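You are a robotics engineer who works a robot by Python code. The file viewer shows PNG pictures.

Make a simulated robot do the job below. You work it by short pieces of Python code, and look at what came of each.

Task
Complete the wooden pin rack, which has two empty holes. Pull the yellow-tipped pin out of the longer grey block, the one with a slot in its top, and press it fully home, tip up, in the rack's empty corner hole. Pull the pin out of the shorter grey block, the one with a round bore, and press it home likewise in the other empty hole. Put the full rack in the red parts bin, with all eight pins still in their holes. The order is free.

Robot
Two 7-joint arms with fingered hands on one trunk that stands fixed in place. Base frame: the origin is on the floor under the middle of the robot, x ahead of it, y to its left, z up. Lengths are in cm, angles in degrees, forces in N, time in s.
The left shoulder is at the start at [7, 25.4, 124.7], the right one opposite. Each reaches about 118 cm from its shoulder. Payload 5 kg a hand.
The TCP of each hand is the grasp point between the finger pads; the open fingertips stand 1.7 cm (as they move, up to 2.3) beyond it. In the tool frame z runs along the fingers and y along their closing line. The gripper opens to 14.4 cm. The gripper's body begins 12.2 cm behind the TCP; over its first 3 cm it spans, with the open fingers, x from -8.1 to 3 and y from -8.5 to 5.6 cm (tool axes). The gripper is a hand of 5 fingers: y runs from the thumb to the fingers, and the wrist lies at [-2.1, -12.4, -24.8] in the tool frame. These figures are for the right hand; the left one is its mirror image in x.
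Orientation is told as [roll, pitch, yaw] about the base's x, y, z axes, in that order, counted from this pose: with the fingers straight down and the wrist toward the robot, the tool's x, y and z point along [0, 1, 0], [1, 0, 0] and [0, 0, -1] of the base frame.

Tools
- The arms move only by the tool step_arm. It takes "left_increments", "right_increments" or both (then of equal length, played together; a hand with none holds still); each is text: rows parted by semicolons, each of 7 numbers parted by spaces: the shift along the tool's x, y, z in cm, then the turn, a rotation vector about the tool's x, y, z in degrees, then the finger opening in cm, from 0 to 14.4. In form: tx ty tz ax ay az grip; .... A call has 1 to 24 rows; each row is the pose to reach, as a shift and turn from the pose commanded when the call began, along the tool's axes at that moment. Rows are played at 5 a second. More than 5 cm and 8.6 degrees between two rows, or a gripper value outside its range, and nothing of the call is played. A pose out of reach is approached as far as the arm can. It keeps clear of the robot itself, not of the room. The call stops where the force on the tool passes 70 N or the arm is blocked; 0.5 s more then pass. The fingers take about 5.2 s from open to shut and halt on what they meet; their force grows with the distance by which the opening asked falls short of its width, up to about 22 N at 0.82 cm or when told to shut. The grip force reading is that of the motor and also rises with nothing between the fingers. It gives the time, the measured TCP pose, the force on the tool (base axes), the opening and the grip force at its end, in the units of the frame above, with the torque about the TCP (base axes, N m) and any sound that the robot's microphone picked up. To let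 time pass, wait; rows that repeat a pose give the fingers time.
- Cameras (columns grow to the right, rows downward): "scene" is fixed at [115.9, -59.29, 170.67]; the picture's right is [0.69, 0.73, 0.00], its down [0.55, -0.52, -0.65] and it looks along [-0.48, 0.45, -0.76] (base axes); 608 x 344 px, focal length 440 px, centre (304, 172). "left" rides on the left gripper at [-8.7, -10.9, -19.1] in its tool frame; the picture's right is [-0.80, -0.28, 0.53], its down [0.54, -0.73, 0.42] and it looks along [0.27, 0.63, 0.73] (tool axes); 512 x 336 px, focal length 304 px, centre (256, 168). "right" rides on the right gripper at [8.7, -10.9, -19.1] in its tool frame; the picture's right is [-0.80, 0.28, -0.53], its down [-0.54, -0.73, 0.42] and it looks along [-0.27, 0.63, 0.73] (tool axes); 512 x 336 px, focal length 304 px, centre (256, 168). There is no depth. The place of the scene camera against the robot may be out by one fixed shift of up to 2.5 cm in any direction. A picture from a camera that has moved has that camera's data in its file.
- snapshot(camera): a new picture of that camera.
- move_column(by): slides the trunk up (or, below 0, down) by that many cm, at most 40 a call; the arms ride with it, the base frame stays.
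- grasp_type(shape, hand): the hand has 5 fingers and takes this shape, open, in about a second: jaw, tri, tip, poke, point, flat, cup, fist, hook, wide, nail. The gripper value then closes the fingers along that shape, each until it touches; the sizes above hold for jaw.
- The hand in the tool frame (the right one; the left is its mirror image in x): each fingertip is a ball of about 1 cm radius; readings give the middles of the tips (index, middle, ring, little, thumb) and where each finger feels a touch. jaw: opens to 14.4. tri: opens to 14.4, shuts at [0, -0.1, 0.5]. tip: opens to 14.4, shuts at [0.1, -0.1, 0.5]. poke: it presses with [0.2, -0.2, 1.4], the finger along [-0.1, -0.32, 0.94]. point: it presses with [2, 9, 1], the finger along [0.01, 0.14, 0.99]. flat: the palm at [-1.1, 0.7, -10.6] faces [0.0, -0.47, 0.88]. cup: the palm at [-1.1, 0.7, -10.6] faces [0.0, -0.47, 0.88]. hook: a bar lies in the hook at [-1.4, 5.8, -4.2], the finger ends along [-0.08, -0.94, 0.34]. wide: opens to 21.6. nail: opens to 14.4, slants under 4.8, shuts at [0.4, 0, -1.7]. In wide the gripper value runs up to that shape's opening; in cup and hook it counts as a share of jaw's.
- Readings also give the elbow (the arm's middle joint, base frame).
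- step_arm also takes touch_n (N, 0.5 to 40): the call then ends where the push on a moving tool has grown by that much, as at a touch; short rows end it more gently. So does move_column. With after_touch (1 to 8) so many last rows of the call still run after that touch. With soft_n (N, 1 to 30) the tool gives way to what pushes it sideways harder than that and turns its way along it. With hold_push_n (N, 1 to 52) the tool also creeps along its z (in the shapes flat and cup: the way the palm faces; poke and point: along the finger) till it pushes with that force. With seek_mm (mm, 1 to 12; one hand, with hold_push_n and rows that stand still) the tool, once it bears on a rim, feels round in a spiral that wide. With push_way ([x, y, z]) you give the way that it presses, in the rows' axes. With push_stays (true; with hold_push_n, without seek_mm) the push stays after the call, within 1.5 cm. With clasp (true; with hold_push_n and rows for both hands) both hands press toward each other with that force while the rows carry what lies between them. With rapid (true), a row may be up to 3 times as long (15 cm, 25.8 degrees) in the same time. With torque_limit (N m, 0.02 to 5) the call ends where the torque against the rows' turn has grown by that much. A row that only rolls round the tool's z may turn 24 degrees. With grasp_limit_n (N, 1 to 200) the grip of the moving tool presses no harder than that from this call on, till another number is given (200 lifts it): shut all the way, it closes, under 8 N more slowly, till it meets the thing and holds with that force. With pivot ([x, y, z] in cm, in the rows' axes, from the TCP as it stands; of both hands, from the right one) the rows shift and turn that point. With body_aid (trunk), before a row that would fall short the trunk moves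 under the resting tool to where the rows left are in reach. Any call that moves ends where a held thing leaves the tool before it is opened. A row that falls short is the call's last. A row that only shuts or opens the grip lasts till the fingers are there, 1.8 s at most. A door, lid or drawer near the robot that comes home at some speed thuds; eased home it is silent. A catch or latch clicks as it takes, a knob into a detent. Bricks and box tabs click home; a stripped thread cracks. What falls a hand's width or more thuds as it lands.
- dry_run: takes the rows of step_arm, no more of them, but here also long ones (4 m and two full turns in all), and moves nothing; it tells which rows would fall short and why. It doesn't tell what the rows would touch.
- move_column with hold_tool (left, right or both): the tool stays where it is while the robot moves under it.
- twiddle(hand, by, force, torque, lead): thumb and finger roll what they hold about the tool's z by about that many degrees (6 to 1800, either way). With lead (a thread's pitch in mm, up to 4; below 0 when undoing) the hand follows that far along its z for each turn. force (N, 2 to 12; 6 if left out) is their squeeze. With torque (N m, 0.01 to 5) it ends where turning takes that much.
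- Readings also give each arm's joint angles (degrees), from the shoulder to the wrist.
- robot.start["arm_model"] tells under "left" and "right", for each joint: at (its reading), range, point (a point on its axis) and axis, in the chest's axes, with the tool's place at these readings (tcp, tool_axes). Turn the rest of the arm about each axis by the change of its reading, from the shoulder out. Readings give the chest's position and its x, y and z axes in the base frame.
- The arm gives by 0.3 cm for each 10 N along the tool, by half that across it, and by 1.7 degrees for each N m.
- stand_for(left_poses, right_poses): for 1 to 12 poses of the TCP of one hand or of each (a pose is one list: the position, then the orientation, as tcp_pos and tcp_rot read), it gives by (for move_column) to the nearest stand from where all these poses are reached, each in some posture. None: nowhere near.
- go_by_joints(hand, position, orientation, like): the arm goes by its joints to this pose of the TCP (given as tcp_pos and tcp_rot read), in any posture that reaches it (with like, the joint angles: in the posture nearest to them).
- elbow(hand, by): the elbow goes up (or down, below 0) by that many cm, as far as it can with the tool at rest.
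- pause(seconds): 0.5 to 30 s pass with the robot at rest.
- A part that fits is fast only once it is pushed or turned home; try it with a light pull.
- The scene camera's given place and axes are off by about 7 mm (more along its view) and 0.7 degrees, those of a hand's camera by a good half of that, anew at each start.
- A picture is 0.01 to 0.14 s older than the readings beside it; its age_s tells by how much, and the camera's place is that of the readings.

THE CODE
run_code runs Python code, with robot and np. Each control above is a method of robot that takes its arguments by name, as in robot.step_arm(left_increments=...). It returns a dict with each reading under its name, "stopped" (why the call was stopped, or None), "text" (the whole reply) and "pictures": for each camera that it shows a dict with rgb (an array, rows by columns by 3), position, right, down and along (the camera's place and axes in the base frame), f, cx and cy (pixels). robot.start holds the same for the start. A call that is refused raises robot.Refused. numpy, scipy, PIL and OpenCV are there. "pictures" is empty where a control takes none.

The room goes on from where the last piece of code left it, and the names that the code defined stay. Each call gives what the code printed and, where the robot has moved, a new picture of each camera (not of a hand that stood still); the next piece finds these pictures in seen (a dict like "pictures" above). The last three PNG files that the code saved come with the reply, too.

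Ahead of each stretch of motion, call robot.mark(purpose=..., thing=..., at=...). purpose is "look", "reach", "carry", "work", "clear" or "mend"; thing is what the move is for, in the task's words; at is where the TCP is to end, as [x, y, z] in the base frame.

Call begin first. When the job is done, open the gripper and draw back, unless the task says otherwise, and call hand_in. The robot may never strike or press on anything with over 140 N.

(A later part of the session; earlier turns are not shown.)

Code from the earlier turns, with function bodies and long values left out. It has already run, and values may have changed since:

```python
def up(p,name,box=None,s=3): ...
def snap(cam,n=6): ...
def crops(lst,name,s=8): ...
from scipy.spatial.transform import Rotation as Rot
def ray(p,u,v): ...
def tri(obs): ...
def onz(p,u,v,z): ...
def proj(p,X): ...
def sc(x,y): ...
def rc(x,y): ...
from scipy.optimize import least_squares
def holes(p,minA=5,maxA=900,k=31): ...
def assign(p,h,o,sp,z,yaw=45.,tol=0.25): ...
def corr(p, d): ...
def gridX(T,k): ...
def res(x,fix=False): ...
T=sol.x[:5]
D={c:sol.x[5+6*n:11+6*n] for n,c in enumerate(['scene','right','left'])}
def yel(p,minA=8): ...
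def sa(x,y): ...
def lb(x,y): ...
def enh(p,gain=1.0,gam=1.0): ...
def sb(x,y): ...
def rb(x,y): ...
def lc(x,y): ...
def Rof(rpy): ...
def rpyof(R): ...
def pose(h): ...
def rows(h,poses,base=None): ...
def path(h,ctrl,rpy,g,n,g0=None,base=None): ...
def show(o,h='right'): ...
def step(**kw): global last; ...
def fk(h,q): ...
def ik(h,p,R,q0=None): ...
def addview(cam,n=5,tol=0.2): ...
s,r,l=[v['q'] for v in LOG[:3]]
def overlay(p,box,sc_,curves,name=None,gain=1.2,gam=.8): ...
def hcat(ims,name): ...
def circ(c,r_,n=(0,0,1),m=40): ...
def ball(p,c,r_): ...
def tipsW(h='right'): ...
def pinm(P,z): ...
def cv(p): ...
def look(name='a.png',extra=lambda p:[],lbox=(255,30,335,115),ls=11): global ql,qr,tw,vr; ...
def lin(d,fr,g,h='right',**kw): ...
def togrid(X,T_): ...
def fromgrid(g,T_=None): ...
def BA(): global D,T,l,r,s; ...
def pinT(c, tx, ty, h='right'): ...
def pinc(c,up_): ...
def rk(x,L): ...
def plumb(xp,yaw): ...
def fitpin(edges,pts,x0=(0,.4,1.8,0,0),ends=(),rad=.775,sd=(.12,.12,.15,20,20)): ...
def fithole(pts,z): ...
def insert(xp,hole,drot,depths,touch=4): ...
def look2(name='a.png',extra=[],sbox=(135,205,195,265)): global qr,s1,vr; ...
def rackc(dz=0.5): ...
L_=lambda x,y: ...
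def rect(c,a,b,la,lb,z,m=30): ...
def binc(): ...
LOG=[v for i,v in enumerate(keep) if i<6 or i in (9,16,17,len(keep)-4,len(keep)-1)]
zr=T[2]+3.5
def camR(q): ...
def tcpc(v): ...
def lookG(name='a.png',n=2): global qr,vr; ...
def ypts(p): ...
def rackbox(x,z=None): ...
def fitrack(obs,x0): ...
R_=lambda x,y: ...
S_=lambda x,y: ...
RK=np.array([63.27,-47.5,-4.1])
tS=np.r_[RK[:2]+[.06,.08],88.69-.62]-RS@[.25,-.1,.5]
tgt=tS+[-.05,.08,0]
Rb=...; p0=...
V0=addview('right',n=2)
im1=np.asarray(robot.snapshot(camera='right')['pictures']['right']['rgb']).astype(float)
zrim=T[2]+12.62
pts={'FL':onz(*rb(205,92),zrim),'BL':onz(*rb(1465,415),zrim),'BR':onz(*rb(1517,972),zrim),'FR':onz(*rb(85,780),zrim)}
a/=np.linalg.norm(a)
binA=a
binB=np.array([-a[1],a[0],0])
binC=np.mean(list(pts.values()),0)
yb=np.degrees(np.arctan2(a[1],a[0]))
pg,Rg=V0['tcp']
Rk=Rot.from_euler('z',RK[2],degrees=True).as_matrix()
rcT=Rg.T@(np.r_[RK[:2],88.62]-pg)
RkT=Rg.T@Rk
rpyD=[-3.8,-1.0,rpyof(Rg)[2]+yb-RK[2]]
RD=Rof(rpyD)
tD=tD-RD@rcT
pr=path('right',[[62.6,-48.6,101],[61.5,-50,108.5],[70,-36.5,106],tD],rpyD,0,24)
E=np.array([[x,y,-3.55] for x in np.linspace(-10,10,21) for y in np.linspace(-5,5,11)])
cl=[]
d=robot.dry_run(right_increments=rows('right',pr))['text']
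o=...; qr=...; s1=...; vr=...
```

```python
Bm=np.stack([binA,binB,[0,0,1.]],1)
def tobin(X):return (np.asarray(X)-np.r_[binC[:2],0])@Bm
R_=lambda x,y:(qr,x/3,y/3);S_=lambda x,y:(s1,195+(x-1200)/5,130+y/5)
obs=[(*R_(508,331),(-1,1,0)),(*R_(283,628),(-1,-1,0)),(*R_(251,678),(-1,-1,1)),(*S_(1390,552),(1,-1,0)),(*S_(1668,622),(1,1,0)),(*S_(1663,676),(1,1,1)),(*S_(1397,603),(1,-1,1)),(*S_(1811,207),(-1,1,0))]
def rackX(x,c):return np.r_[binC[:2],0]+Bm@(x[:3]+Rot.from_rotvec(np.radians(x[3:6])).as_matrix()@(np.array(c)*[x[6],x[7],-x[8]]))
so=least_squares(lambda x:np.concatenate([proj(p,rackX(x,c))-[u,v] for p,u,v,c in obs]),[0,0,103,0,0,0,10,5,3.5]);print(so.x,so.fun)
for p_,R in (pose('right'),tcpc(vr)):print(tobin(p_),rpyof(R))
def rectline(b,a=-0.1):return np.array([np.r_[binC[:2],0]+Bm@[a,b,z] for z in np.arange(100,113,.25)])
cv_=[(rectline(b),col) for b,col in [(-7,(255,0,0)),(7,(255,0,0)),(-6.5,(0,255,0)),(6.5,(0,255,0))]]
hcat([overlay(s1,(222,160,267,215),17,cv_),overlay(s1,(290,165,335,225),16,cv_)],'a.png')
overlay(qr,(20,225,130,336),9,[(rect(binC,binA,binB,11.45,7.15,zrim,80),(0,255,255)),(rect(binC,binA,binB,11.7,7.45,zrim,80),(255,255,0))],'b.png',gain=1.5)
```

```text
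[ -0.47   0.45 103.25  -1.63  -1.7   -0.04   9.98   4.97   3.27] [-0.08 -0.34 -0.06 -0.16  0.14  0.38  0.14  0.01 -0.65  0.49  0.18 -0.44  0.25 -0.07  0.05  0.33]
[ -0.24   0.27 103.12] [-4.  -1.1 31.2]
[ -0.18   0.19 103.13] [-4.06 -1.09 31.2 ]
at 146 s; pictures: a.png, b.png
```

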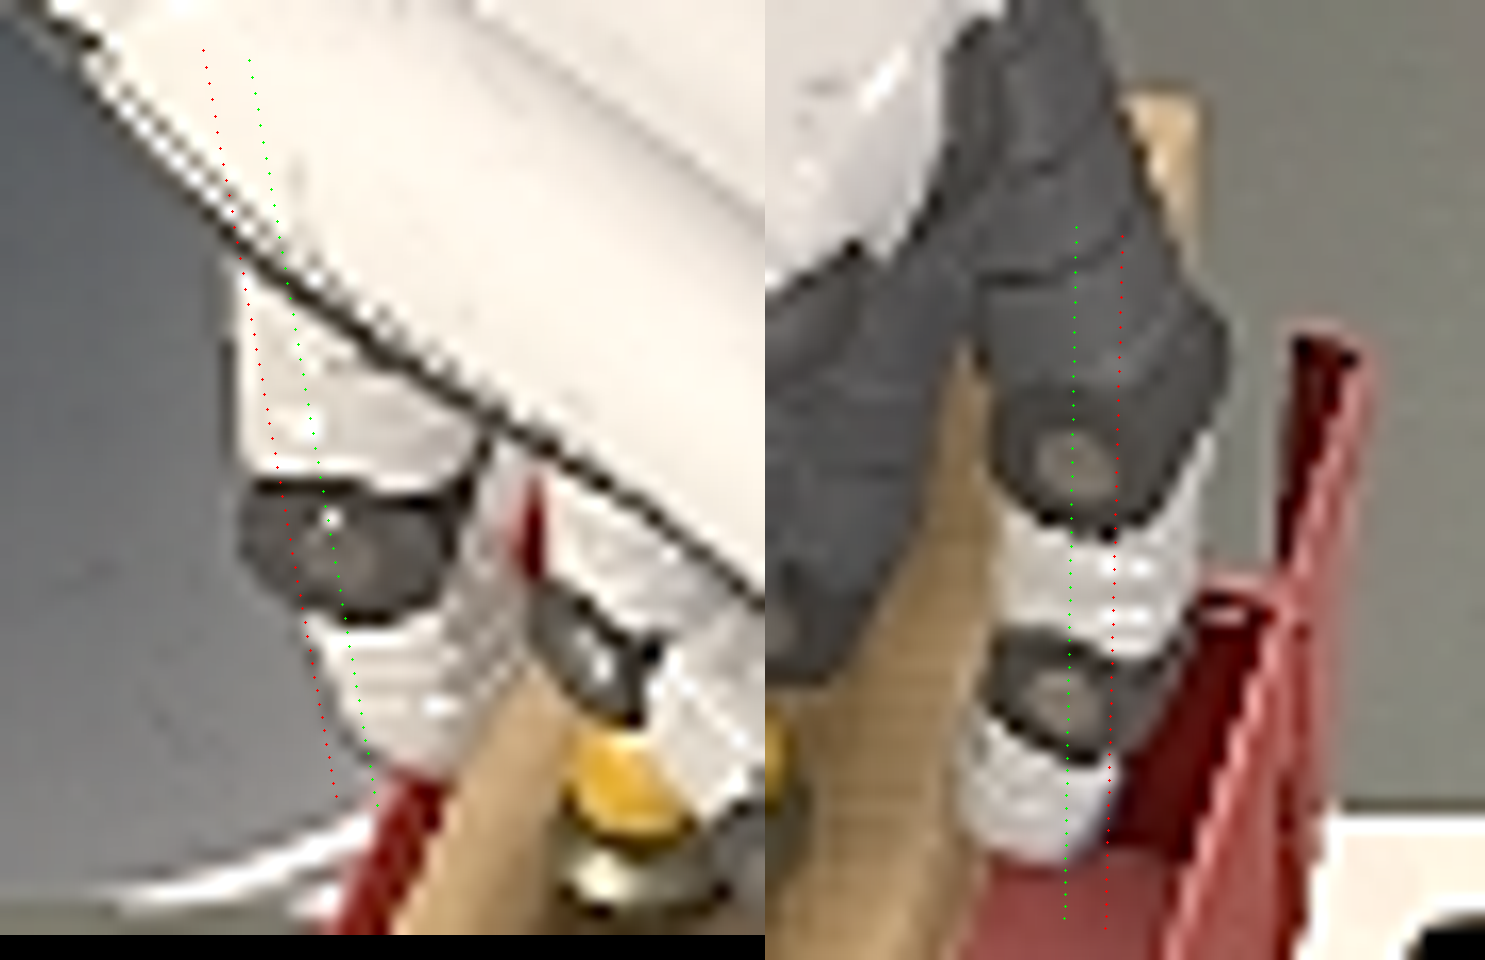

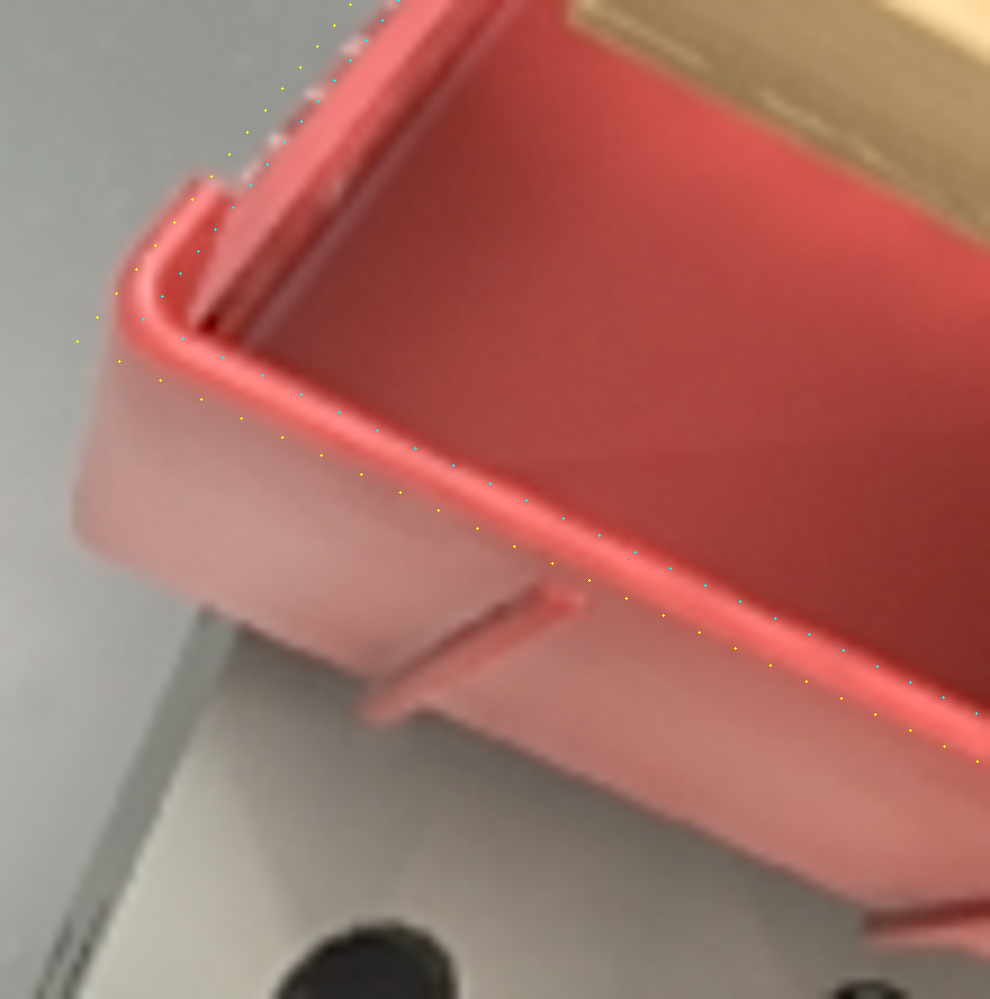

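```python
p0,Rb=pose('right');sh=-.25*binB+.1*binA
dz=[.2,.55,1.0,1.5,2.0,2.5,3.0,3.5,4.0,4.5,5.0,5.45,5.9,6.3,6.7,7.1,7.45,7.8,8.15,8.5,8.85,9.2,9.55,9.9]
o=step(right_increments=rows('right',[(p0+sh*min(1,(i+1)/3)-[0,0,z],Rb,0) for i,z in enumerate(dz)]),touch_n=3);show(o)
def lookB():
    global vr,qr,s1
    vr=addview('right',n=2);qr=vr['q'];s1=corr(snap('scene',2),D['scene']);print(ypts(vr['p']),tobin(pose('right')[0]))
    hcat([overlay(qr,(0,0,380,336),3,binc()[:1]),overlay(s1,(195,130,345,320),5,binc()[:1])],'a.png')
lookB()
```

```text
t 150.2 stopped stopped in row 17 (right hand): the force on the tool changed by as much as was asked; the commanded pose now lies on the row's line, as far along as the tool got
   right_tcp_pos: [75.19, -28.31, 96.49]
   right_tcp_rot: [-4.1, -1.4, 31.2]
   right_wrist_force: [-0.6, 0.5, -9.4]
   right_ft_torque: [-0.02, -0.04, -0.01]
   right_gripper_width: 9.3
   right_gripper_force: 22.1
   right_shape: tip
   right_fingertips: [[0.02, 5.77, 0.63], [-1.15, -0.31, -8.29], [-3.6, -0.64, -9.29], [-5.19, -0.81, -9.99], [0.02, -5.83, 0.48]]
   right_touch: [[0.02, 4.95, 0.55], -, -, -, [0.02, -5.1, 0.42]]
   right_joint angles: [46.5, 49.9, -36.0, 109.9, 58.6, -77.0, 8.9]
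   right_elbow: [32.15, -59.86, 105.13]
   right joints allow a turn about the tool's z of: [150.0, -180.0]
   chest position: [0.93, -0.07, 124.68]
   stopped in row 17 (right hand): the force on the tool changed by as much as was asked; the commanded pose now lies on the row's line, as far along as the tool got
right holes 11 / 11 rms 0.25 dev [-0.12 -0.08 -0.15 -0.07  0.1  -0.03]
[[247.31 175.01 251.  ]
 [160.23 191.47 429.  ]
 [222.42 231.35 367.  ]] [-0.18 -0.02 96.49]
at 150 s; pictures: scene, right, a.png
```

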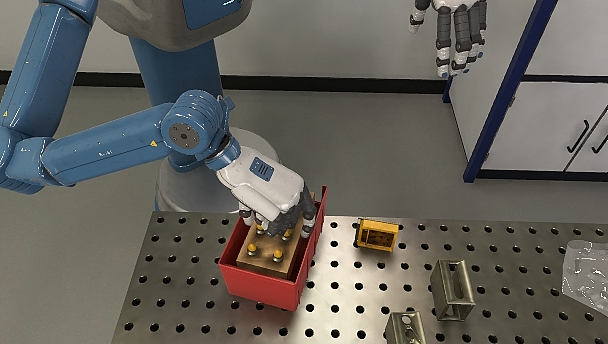

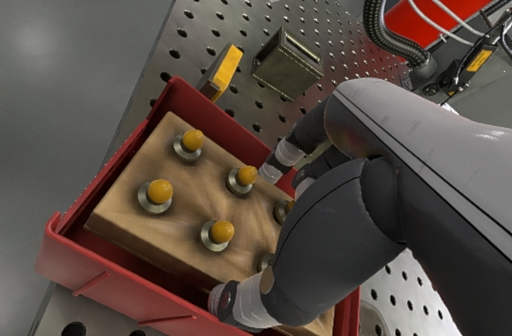

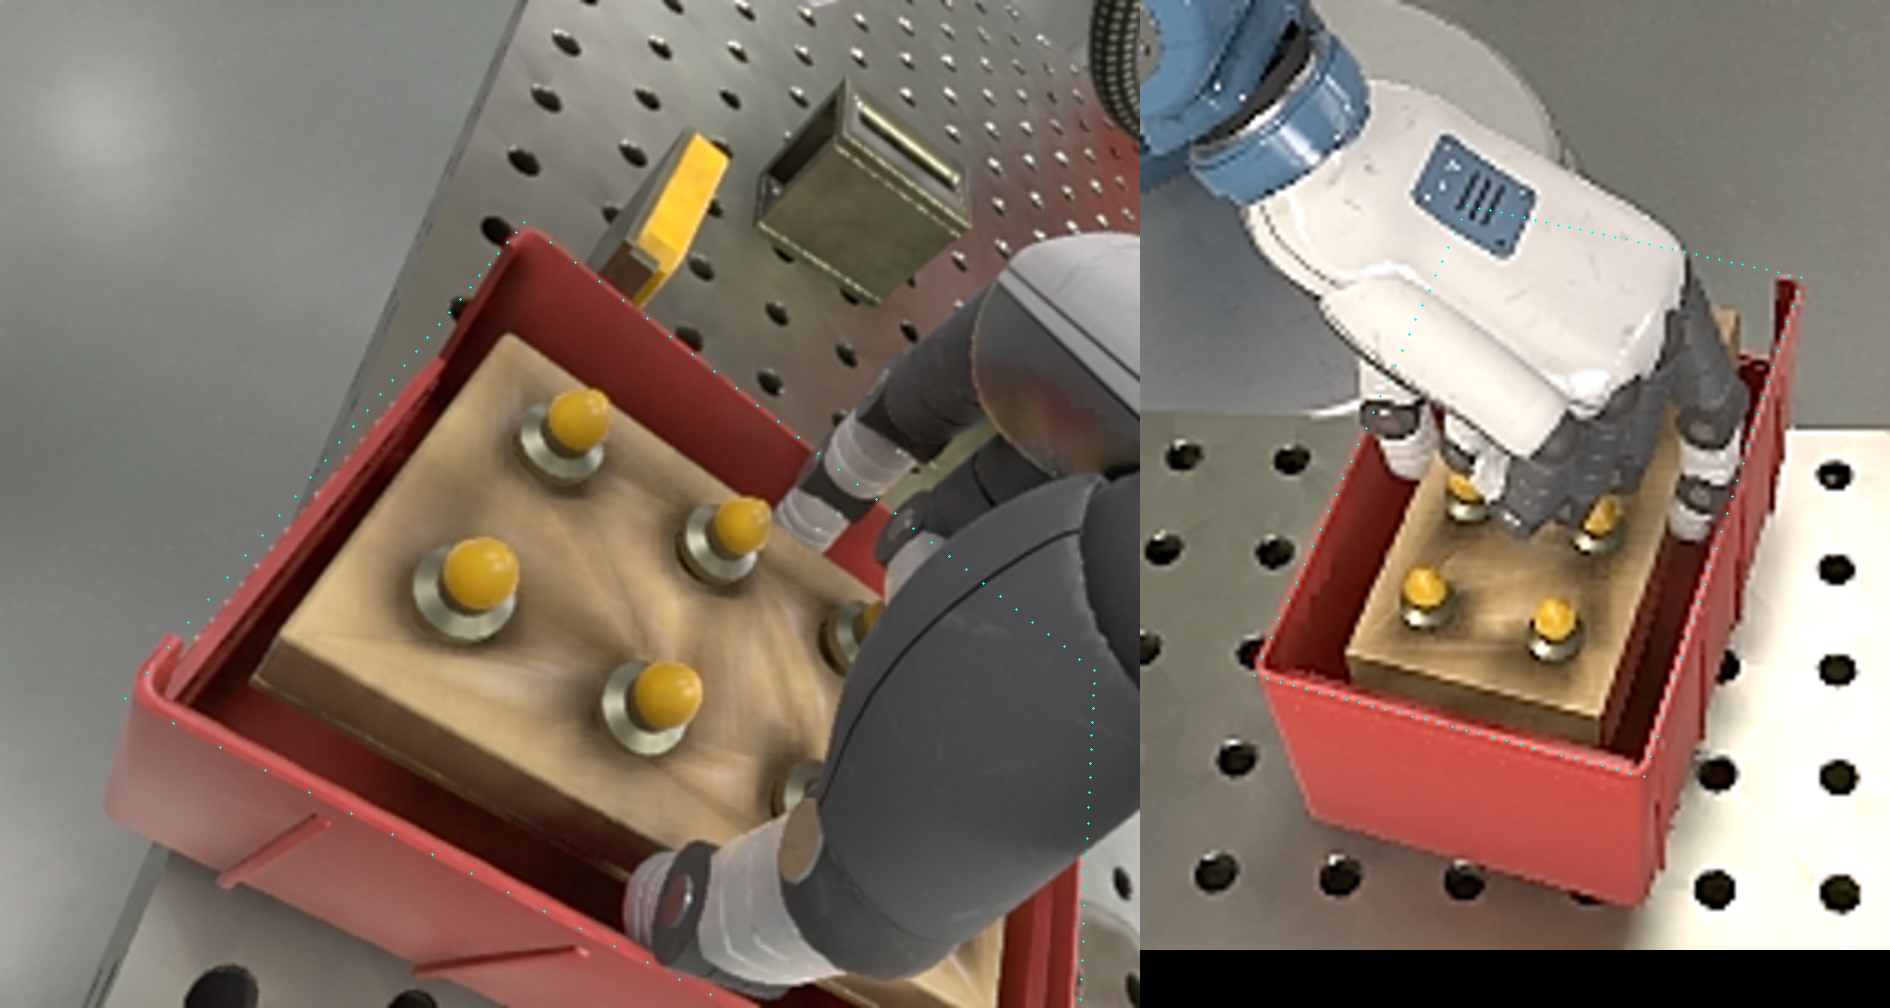

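```python
o=lin([0,0,-.3],[.5,1,1,1],0);show(o)
F=np.array(o['right_mean force'])-[0,0,-11.0];M=np.array(o['right_ft_torque'])-[-.035,-.02,0];print(F@Bm,M@Bm,'b of contact',(M@binA)/F[2]*100,'a',-(M@binB)/F[2]*100)
lookB()
hcat([overlay(qr,(190,265,270,336),11,[],gain=1.5),overlay(s1,(225,185,325,250),10,[],gain=1.3)],'b.png')
```

```text
t 151.0 stopped None
   right_tcp_pos: [75.26, -28.27, 96.36]
   right_tcp_rot: [-4.0, -1.5, 31.2]
   right_wrist_force: [-0.1, -1.0, -3.7]
   right_mean force: [-0.61, -0.67, -4.35]
   right_ft_torque: [0.13, -0.25, 0.01]
   right_gripper_width: 9.31
   right_gripper_force: 21.9
   right_shape: tip
   right_fingertips: [[0.02, 5.77, 0.63], [-1.15, -0.31, -8.29], [-3.6, -0.64, -9.29], [-5.19, -0.81, -9.99], [0.02, -5.83, 0.48]]
   right_touch: [[0.0, 4.99, 0.55], -, -, -, [0.04, -5.17, 0.31]]
   right_joint angles: [46.2, 50.0, -35.9, 110.0, 58.4, -76.5, 8.9]
   right_elbow: [31.84, -60.04, 104.58]
   right joints allow a turn about the tool's z of: [150.0, -180.0]
   chest position: [0.62, -0.05, 124.64]
[ 0.26 -0.87  6.65] [0.28 0.02 0.01] b of contact 4.2443769639400255 a -0.32228709345632334
right holes 12 / 12 rms 0.2 dev [-0.04 -0.01 -0.02  0.05  0.11  0.01]
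[[247.72 174.91 267.  ]
 [160.73 191.87 431.  ]
 [222.6  231.6  364.  ]] [-0.18  0.06 96.36]
at 151 s; pictures: scene, a.png, b.png
```

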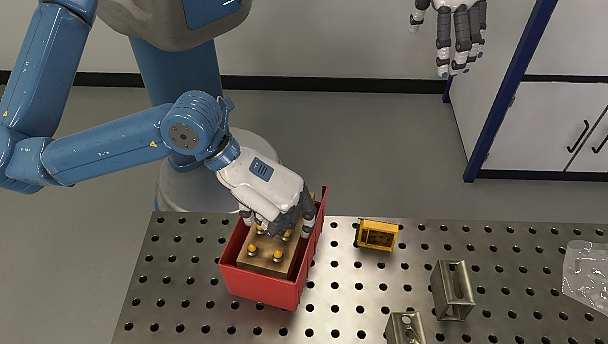

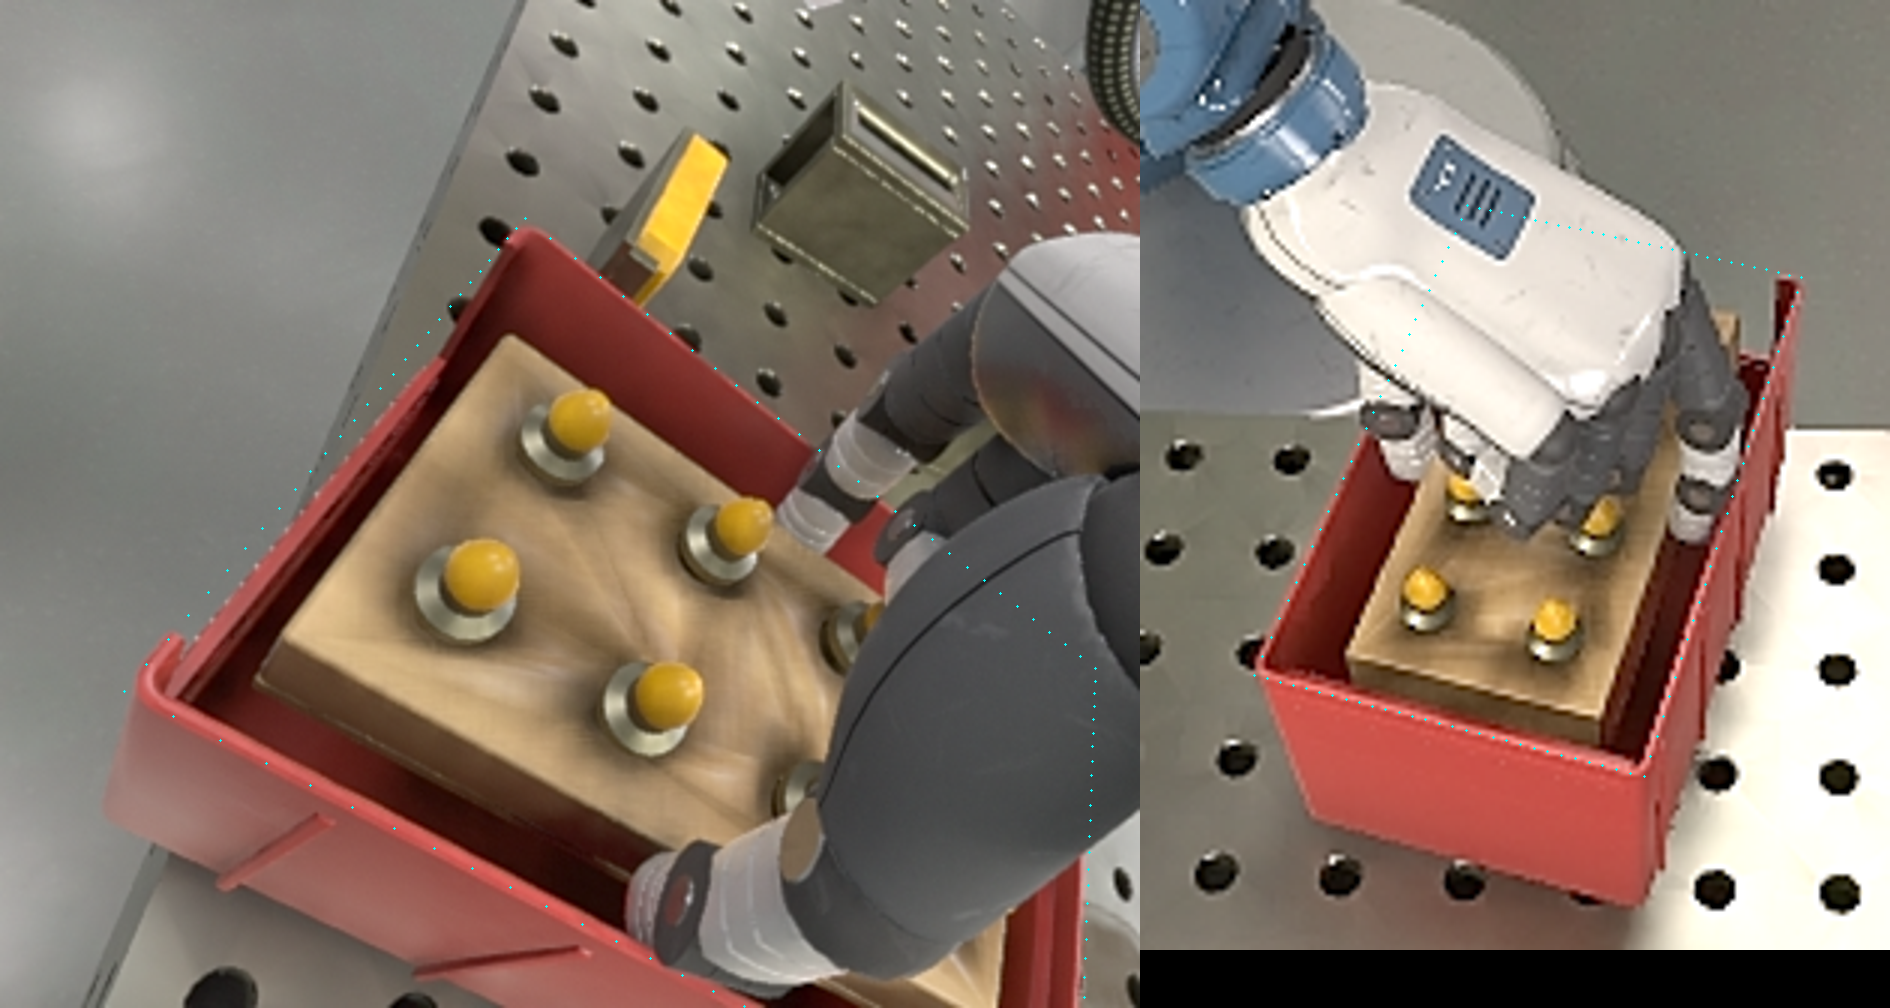

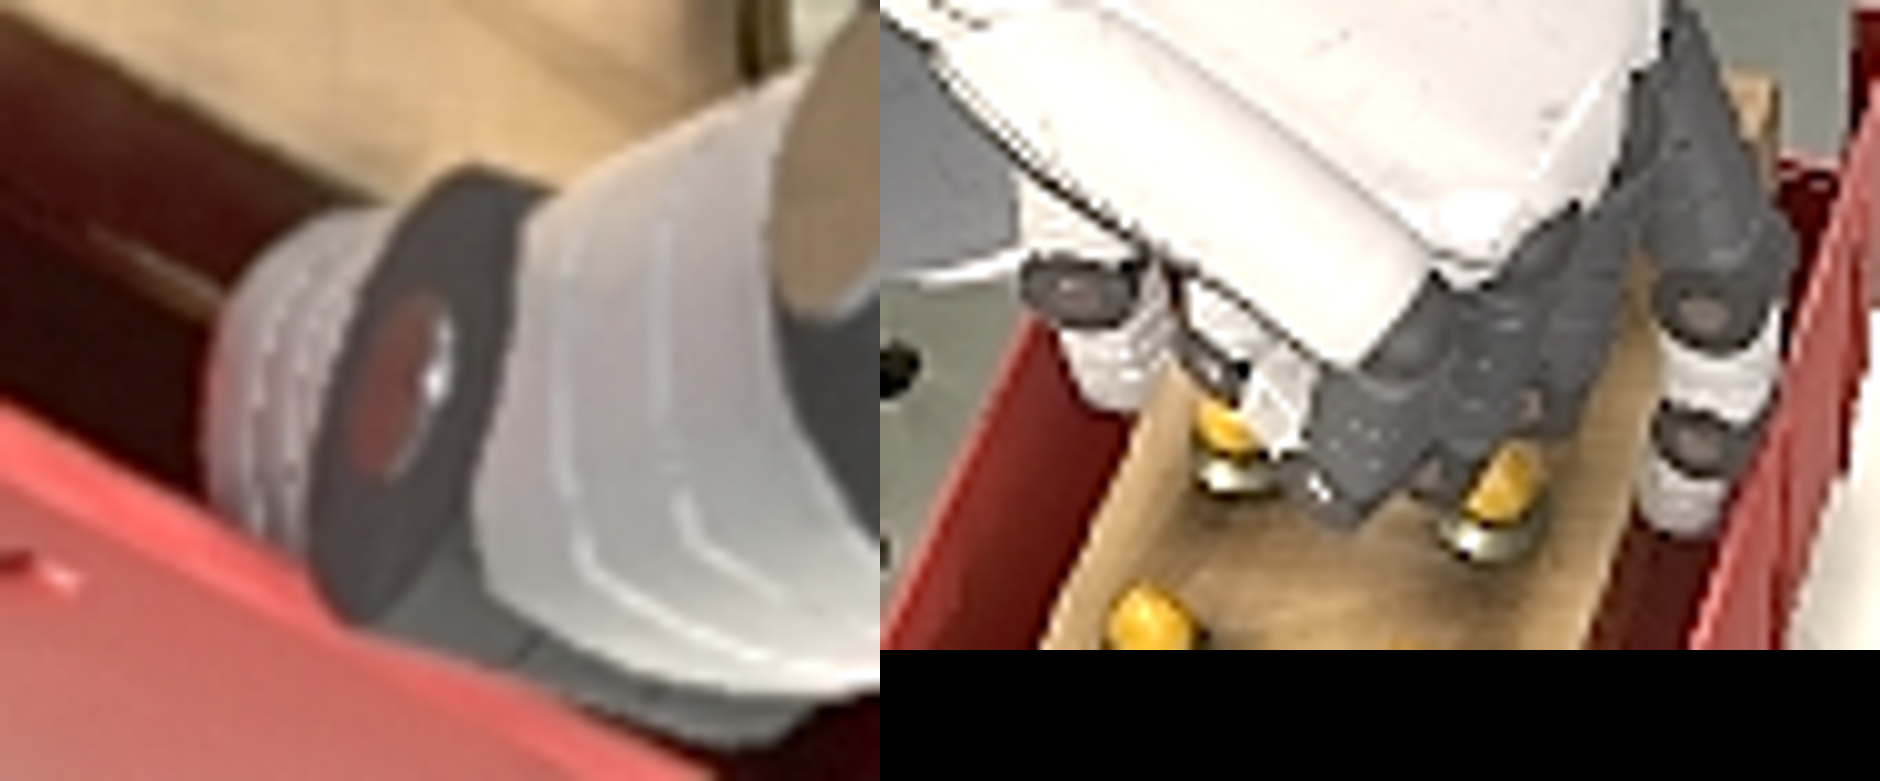

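```python
def frombin(v):return np.r_[binC[:2],0]+np.asarray(v,float)@Bm.T
def bline(a,z,b=6.2):return frombin([[a,x,z] for x in np.linspace(-b,b,40)])
cv_=[(bline(-11.1,91.7),(0,255,255)),(bline(-11.5,91.7),(255,255,0)),(bline(-11.0,85.8),(0,255,0))]
vh=LOG[-3];print(vh['tcp'][0])
hcat([overlay(vh['q'],(25,110,170,280),6,cv_,gain=1.5),overlay(r,(5,30,55,135),9,cv_,gain=1.5)],'a.png')
hcat([overlay(s,(255,168,335,228),12,cv_,gain=1.3),overlay(LOG[4]['q'],(452,45,512,115),12,cv_,gain=1.5)],'b.png')
# table edge in the bin frame
e=[tobin(onz(s,u,v,T[2])) for u,v in [(460/3,633/3),(1000/3,648/3),(1800/3,671/3)]];print(np.array(e));print('edge a at b=0',np.interp(0,[x[1] for x in e],[x[0] for x in e]))
def sim(mu,th,at,zt,Tm=1.2):
    m=1.1;I=m*(33+3);g=981;dt=2e-5;th=np.radians(th)
    x=np.array([at,zt]);v=np.zeros(2);ph=-th;w=0;k=m*2.5e5;c=m*600;vm=0
    for i in range(int(Tm/dt)):
        R=np.array([[np.cos(ph),-np.sin(ph)],[np.sin(ph),np.cos(ph)]]);F=np.array([0,-m*g]);M=0;cs=[]
        for q in ([10,-2.8],[-10,-2.8],[10,.7]):
            rr=R@q;P=x+rr
            if P[1]<0:cs.append((rr,np.array([0,1.]),-P[1]))
            if P[0]>11:cs.append((rr,np.array([-1.,0]),P[0]-11))
        rr=np.array([-11.1,5.9])-x;q=R.T@rr
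        if abs(q[0])<10 and -2.8<q[1]<.7:
            cs.append((rr,R[:,1],q[1]+2.8) if q[1]+2.8<q[0]+10 else (rr,R[:,0],q[0]+10))
        for rr,n,d in cs:
            vp=v+w*np.array([-rr[1],rr[0]]);fn=max(0,k*d-c*(vp@n));t=np.array([-n[1],n[0]]);f=fn*n-t*np.clip(m*5000*(vp@t),-mu*fn,mu*fn);F=F+f;M+=rr[0]*f[1]-rr[1]*f[0]
        v=v+F/m*dt;w+=M/I*dt;x=x+v*dt;ph+=w*dt;vm=max(vm,np.linalg.norm(v))
        if i>8000 and np.linalg.norm(v)<.3:break
    return x.round(1),round(-np.degrees(ph)),round(vm),round(i*dt,2)
for mu in (.2,.3,.4,.6):print(mu,sim(mu,36,-7.9,10.5),sim(mu,30,-7.3,10.5))
```

```text
[ 75.41 -28.11 103.12]
[[ -3.32 -32.07  84.93]
 [-13.34   8.99  84.93]
 [-27.8   68.55  84.93]]
edge a at b=0 -11.143650052391887
0.2 (array([0.4, 2.8]), 0, 68, 0.58) (array([-0.6,  2.8]), 0, 78, 0.7)
0.3 (array([-6.2,  6.7]), 25, 68, 0.44) (array([-6.4,  6.8]), 25, 78, 0.32)
0.4 (array([-7.8,  7.3]), 29, 68, 0.23) (array([-7.1,  7. ]), 27, 78, 0.19)
0.6 (array([-8.4,  7.6]), 31, 68, 0.2) (array([-7.4,  7.1]), 28, 78, 0.17)
at 151 s; pictures: a.png, b.png
```

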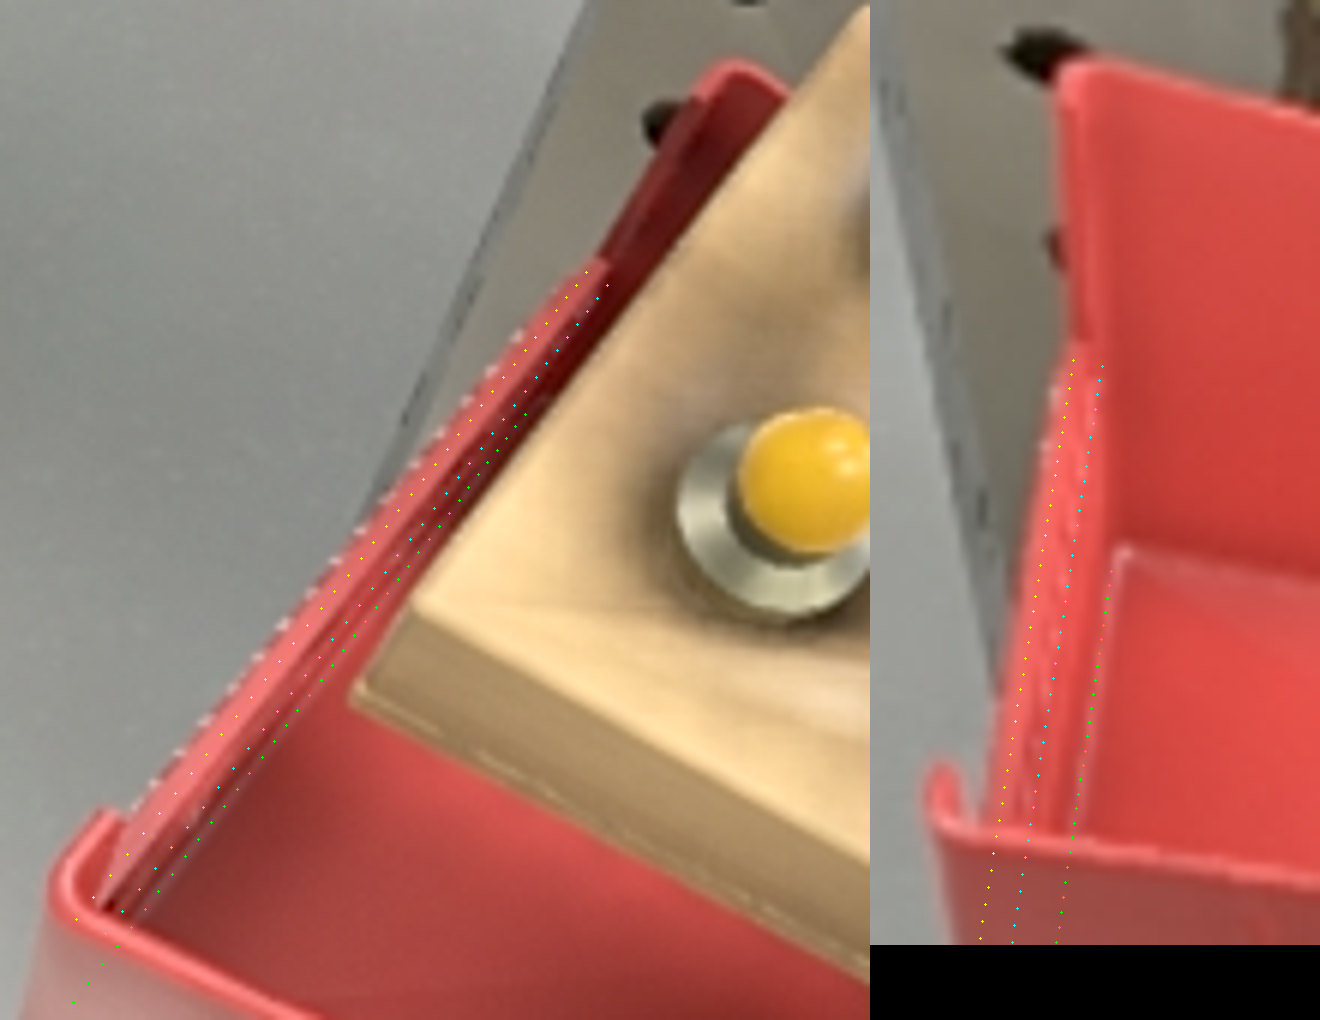

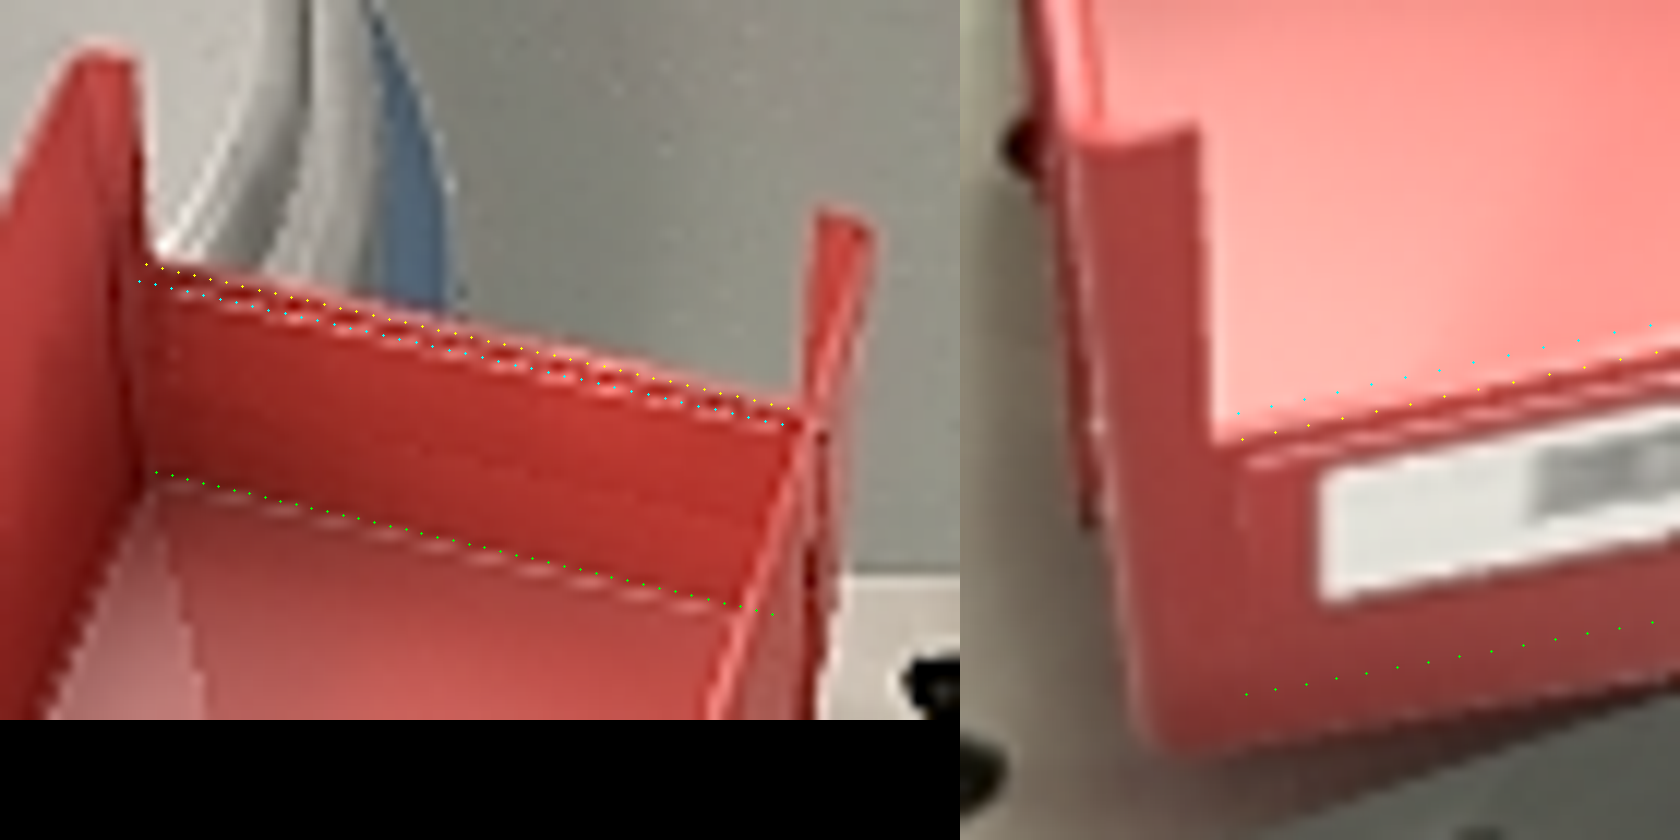

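```python
p0,Rb=pose('right');pc0=p0-[0,0,.35];piv=np.array([0,0,.5]);P0_=tobin(pc0+Rb@piv)
P1_=np.array([-7.9,-.1,97.5]);n=22
k=(np.arange(n)+.5)/n;f=np.cumsum(np.sin(np.minimum(1,np.minimum(k,1-k)/.35)*np.pi/2));f/=f[-1]
pr=[]
for i,x in enumerate(f):
    zf=min(1,(i+1)/3);x2=np.clip((x-f[1])/(1-f[1]),0,1)
    P=P0_+(P1_-P0_)*[x2,zf,zf]+[0,0,.5*np.sin(np.pi*x2)];R=Rot.from_rotvec(binB*np.radians(36.5)*x2).as_matrix()@Rb
    pr.append((frombin(P)-R@piv,R,0))
d=robot.dry_run(right_increments=rows('right',pr))['text'];print(d,pr[-1][0],rpyof(pr[-1][1]))
q,e=ik('right',*pr[-1][:2]);print(q,e,fk('right',q)[2][3:])
if d.startswith('every'):
    robot.mark(purpose='carry',thing='the full pin rack into the red parts bin, far end first',at=[float(x) for x in pr[-1][0]-[0,0,1.2]])
    o=step(right_increments=rows('right',pr));show(o)
    lookB()
```

```text
every row is in reach
right fingertips at the last pose, as now bent (base frame): [[76.0, -18.9, 97.3], [73.6, -27.0, 104.0], [74.7, -29.4, 103.6], [75.4, -31.0, 103.3], [66.1, -24.8, 97.2]] [ 71.24 -21.99  97.92] [32.51 -1.14 30.33]
[ 39.43  44.88 -24.78  99.73  86.24 -75.78  10.89] 0.0002843017999593464 [[ 31.15 -57.1  100.4 ]
 [ 44.3  -53.66 104.71]
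 [ 67.82 -41.53 117.46]
 [ 69.55 -37.78 113.82]]
t 155.5 stopped None
   right_tcp_pos: [71.32, -22.06, 97.84]
   right_tcp_rot: [32.5, -0.8, 30.6]
   right_wrist_force: [0.3, 1.0, -10.6]
   right_ft_torque: [-0.06, -0.05, -0.01]
   right_gripper_width: 9.32
   right_gripper_force: 21.7
   right_shape: tip
   right_fingertips: [[0.02, 5.77, 0.63], [-1.15, -0.31, -8.29], [-3.6, -0.64, -9.29], [-5.19, -0.81, -9.99], [-0.09, -5.8, 0.45]]
   right_touch: [[-0.04, 5.0, 0.47], -, -, -, [-0.13, -4.95, 0.51]]
   right_joint angles: [39.7, 46.0, -25.8, 101.0, 86.8, -75.1, 11.8]
   right_elbow: [30.99, -57.81, 101.2]
   right joints allow a turn about the tool's z of: [190.0, -160.0]
   chest position: [0.8, -0.06, 124.69]
right holes 5 / 5 rms 0.21 dev [-0.03  0.03 -0.17 -0.01  0.06 -0.05]
[[249.68 177.18 271.  ]
 [164.9  194.96 445.  ]
 [230.07 235.75 392.  ]] [-7.53 -0.08 97.84]
at 156 s; pictures: scene, right, a.png
```

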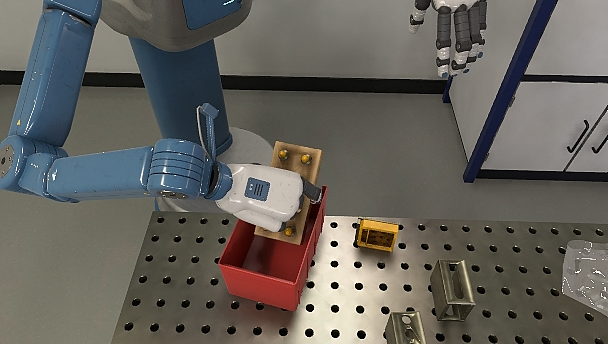

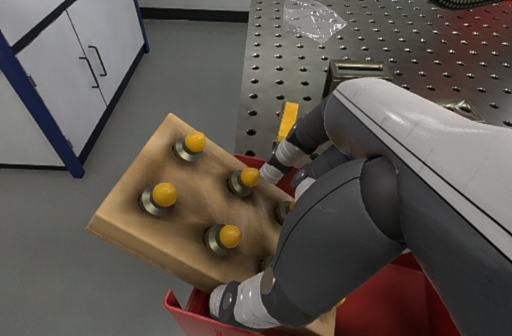

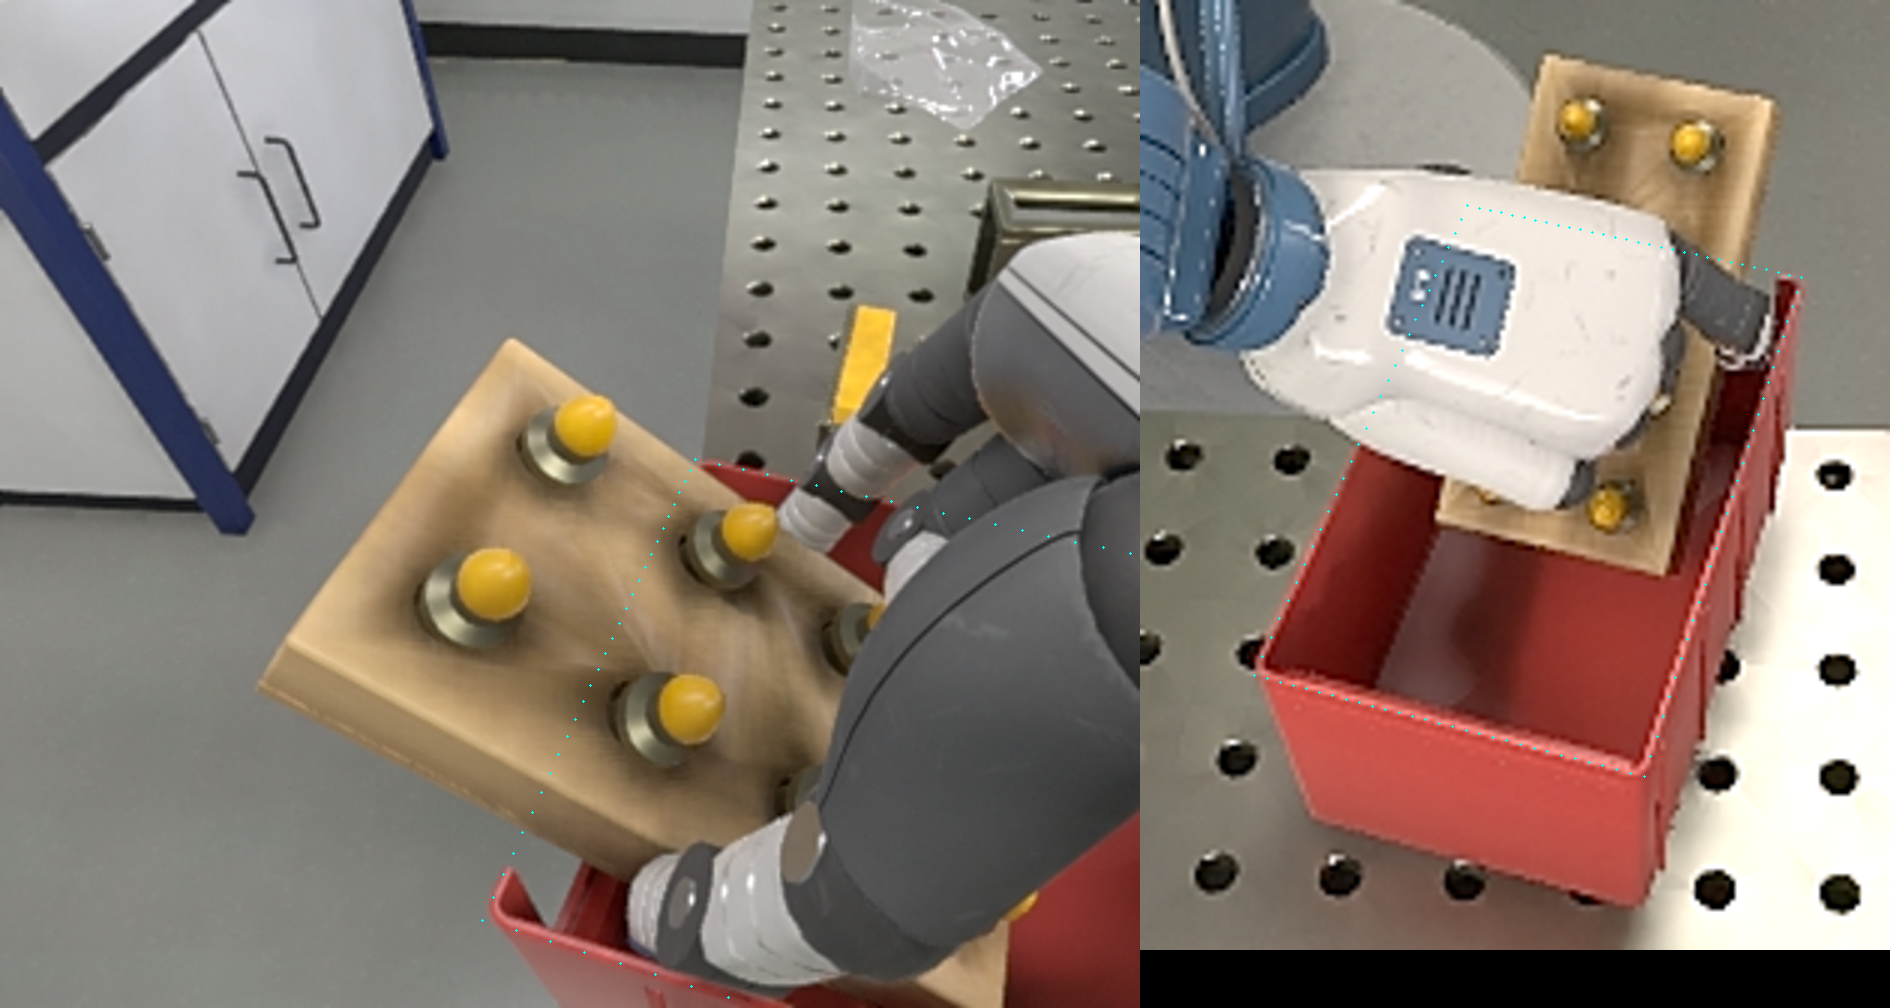

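```python
o=lin([0,0,-1],[.2,.45,.7,.9,1.1,1.3,1.5,1.7,1.9,2.1,2.35,2.6,2.9,3.2,3.5,3.8],0,touch_n=2.5);show(o)
lookB()
```

```text
t 157.4 stopped stopped in row 7 (right hand): the force on the tool changed by as much as was asked; the commanded pose now lies on the row's line, as far along as the tool got
   right_tcp_pos: [71.24, -22.17, 96.62]
   right_tcp_rot: [32.4, -1.0, 30.6]
   right_wrist_force: [0.4, 0.4, -9.2]
   right_ft_torque: [-0.01, -0.1, 0.02]
   right_gripper_width: 9.33
   right_gripper_force: 22.1
   right_shape: tip
   right_fingertips: [[0.02, 5.77, 0.63], [-1.15, -0.31, -8.29], [-3.6, -0.64, -9.29], [-5.19, -0.81, -9.99], [-0.08, -5.78, 0.55]]
   right_touch: [[0.0, 4.97, 0.62], -, -, -, [-0.09, -5.15, 0.31]]
   right_joint angles: [38.7, 46.0, -25.9, 100.9, 86.4, -74.3, 10.9]
   right_elbow: [30.68, -58.22, 100.45]
   right joints allow a turn about the tool's z of: [190.0, -160.0]
   chest position: [0.78, -0.04, 124.69]
   stopped in row 7 (right hand): the force on the tool changed by as much as was asked; the commanded pose now lies on the row's line, as far along as the tool got
right holes 5 / 5 rms 0.11 dev [ 0.05  0.03 -0.08 -0.07 -0.02 -0.02]
[[249.72 176.79 279.  ]
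 [164.06 194.63 452.  ]
 [229.43 235.42 386.  ]] [-7.48 -0.2  96.62]
at 157 s; pictures: scene, right, a.png
```

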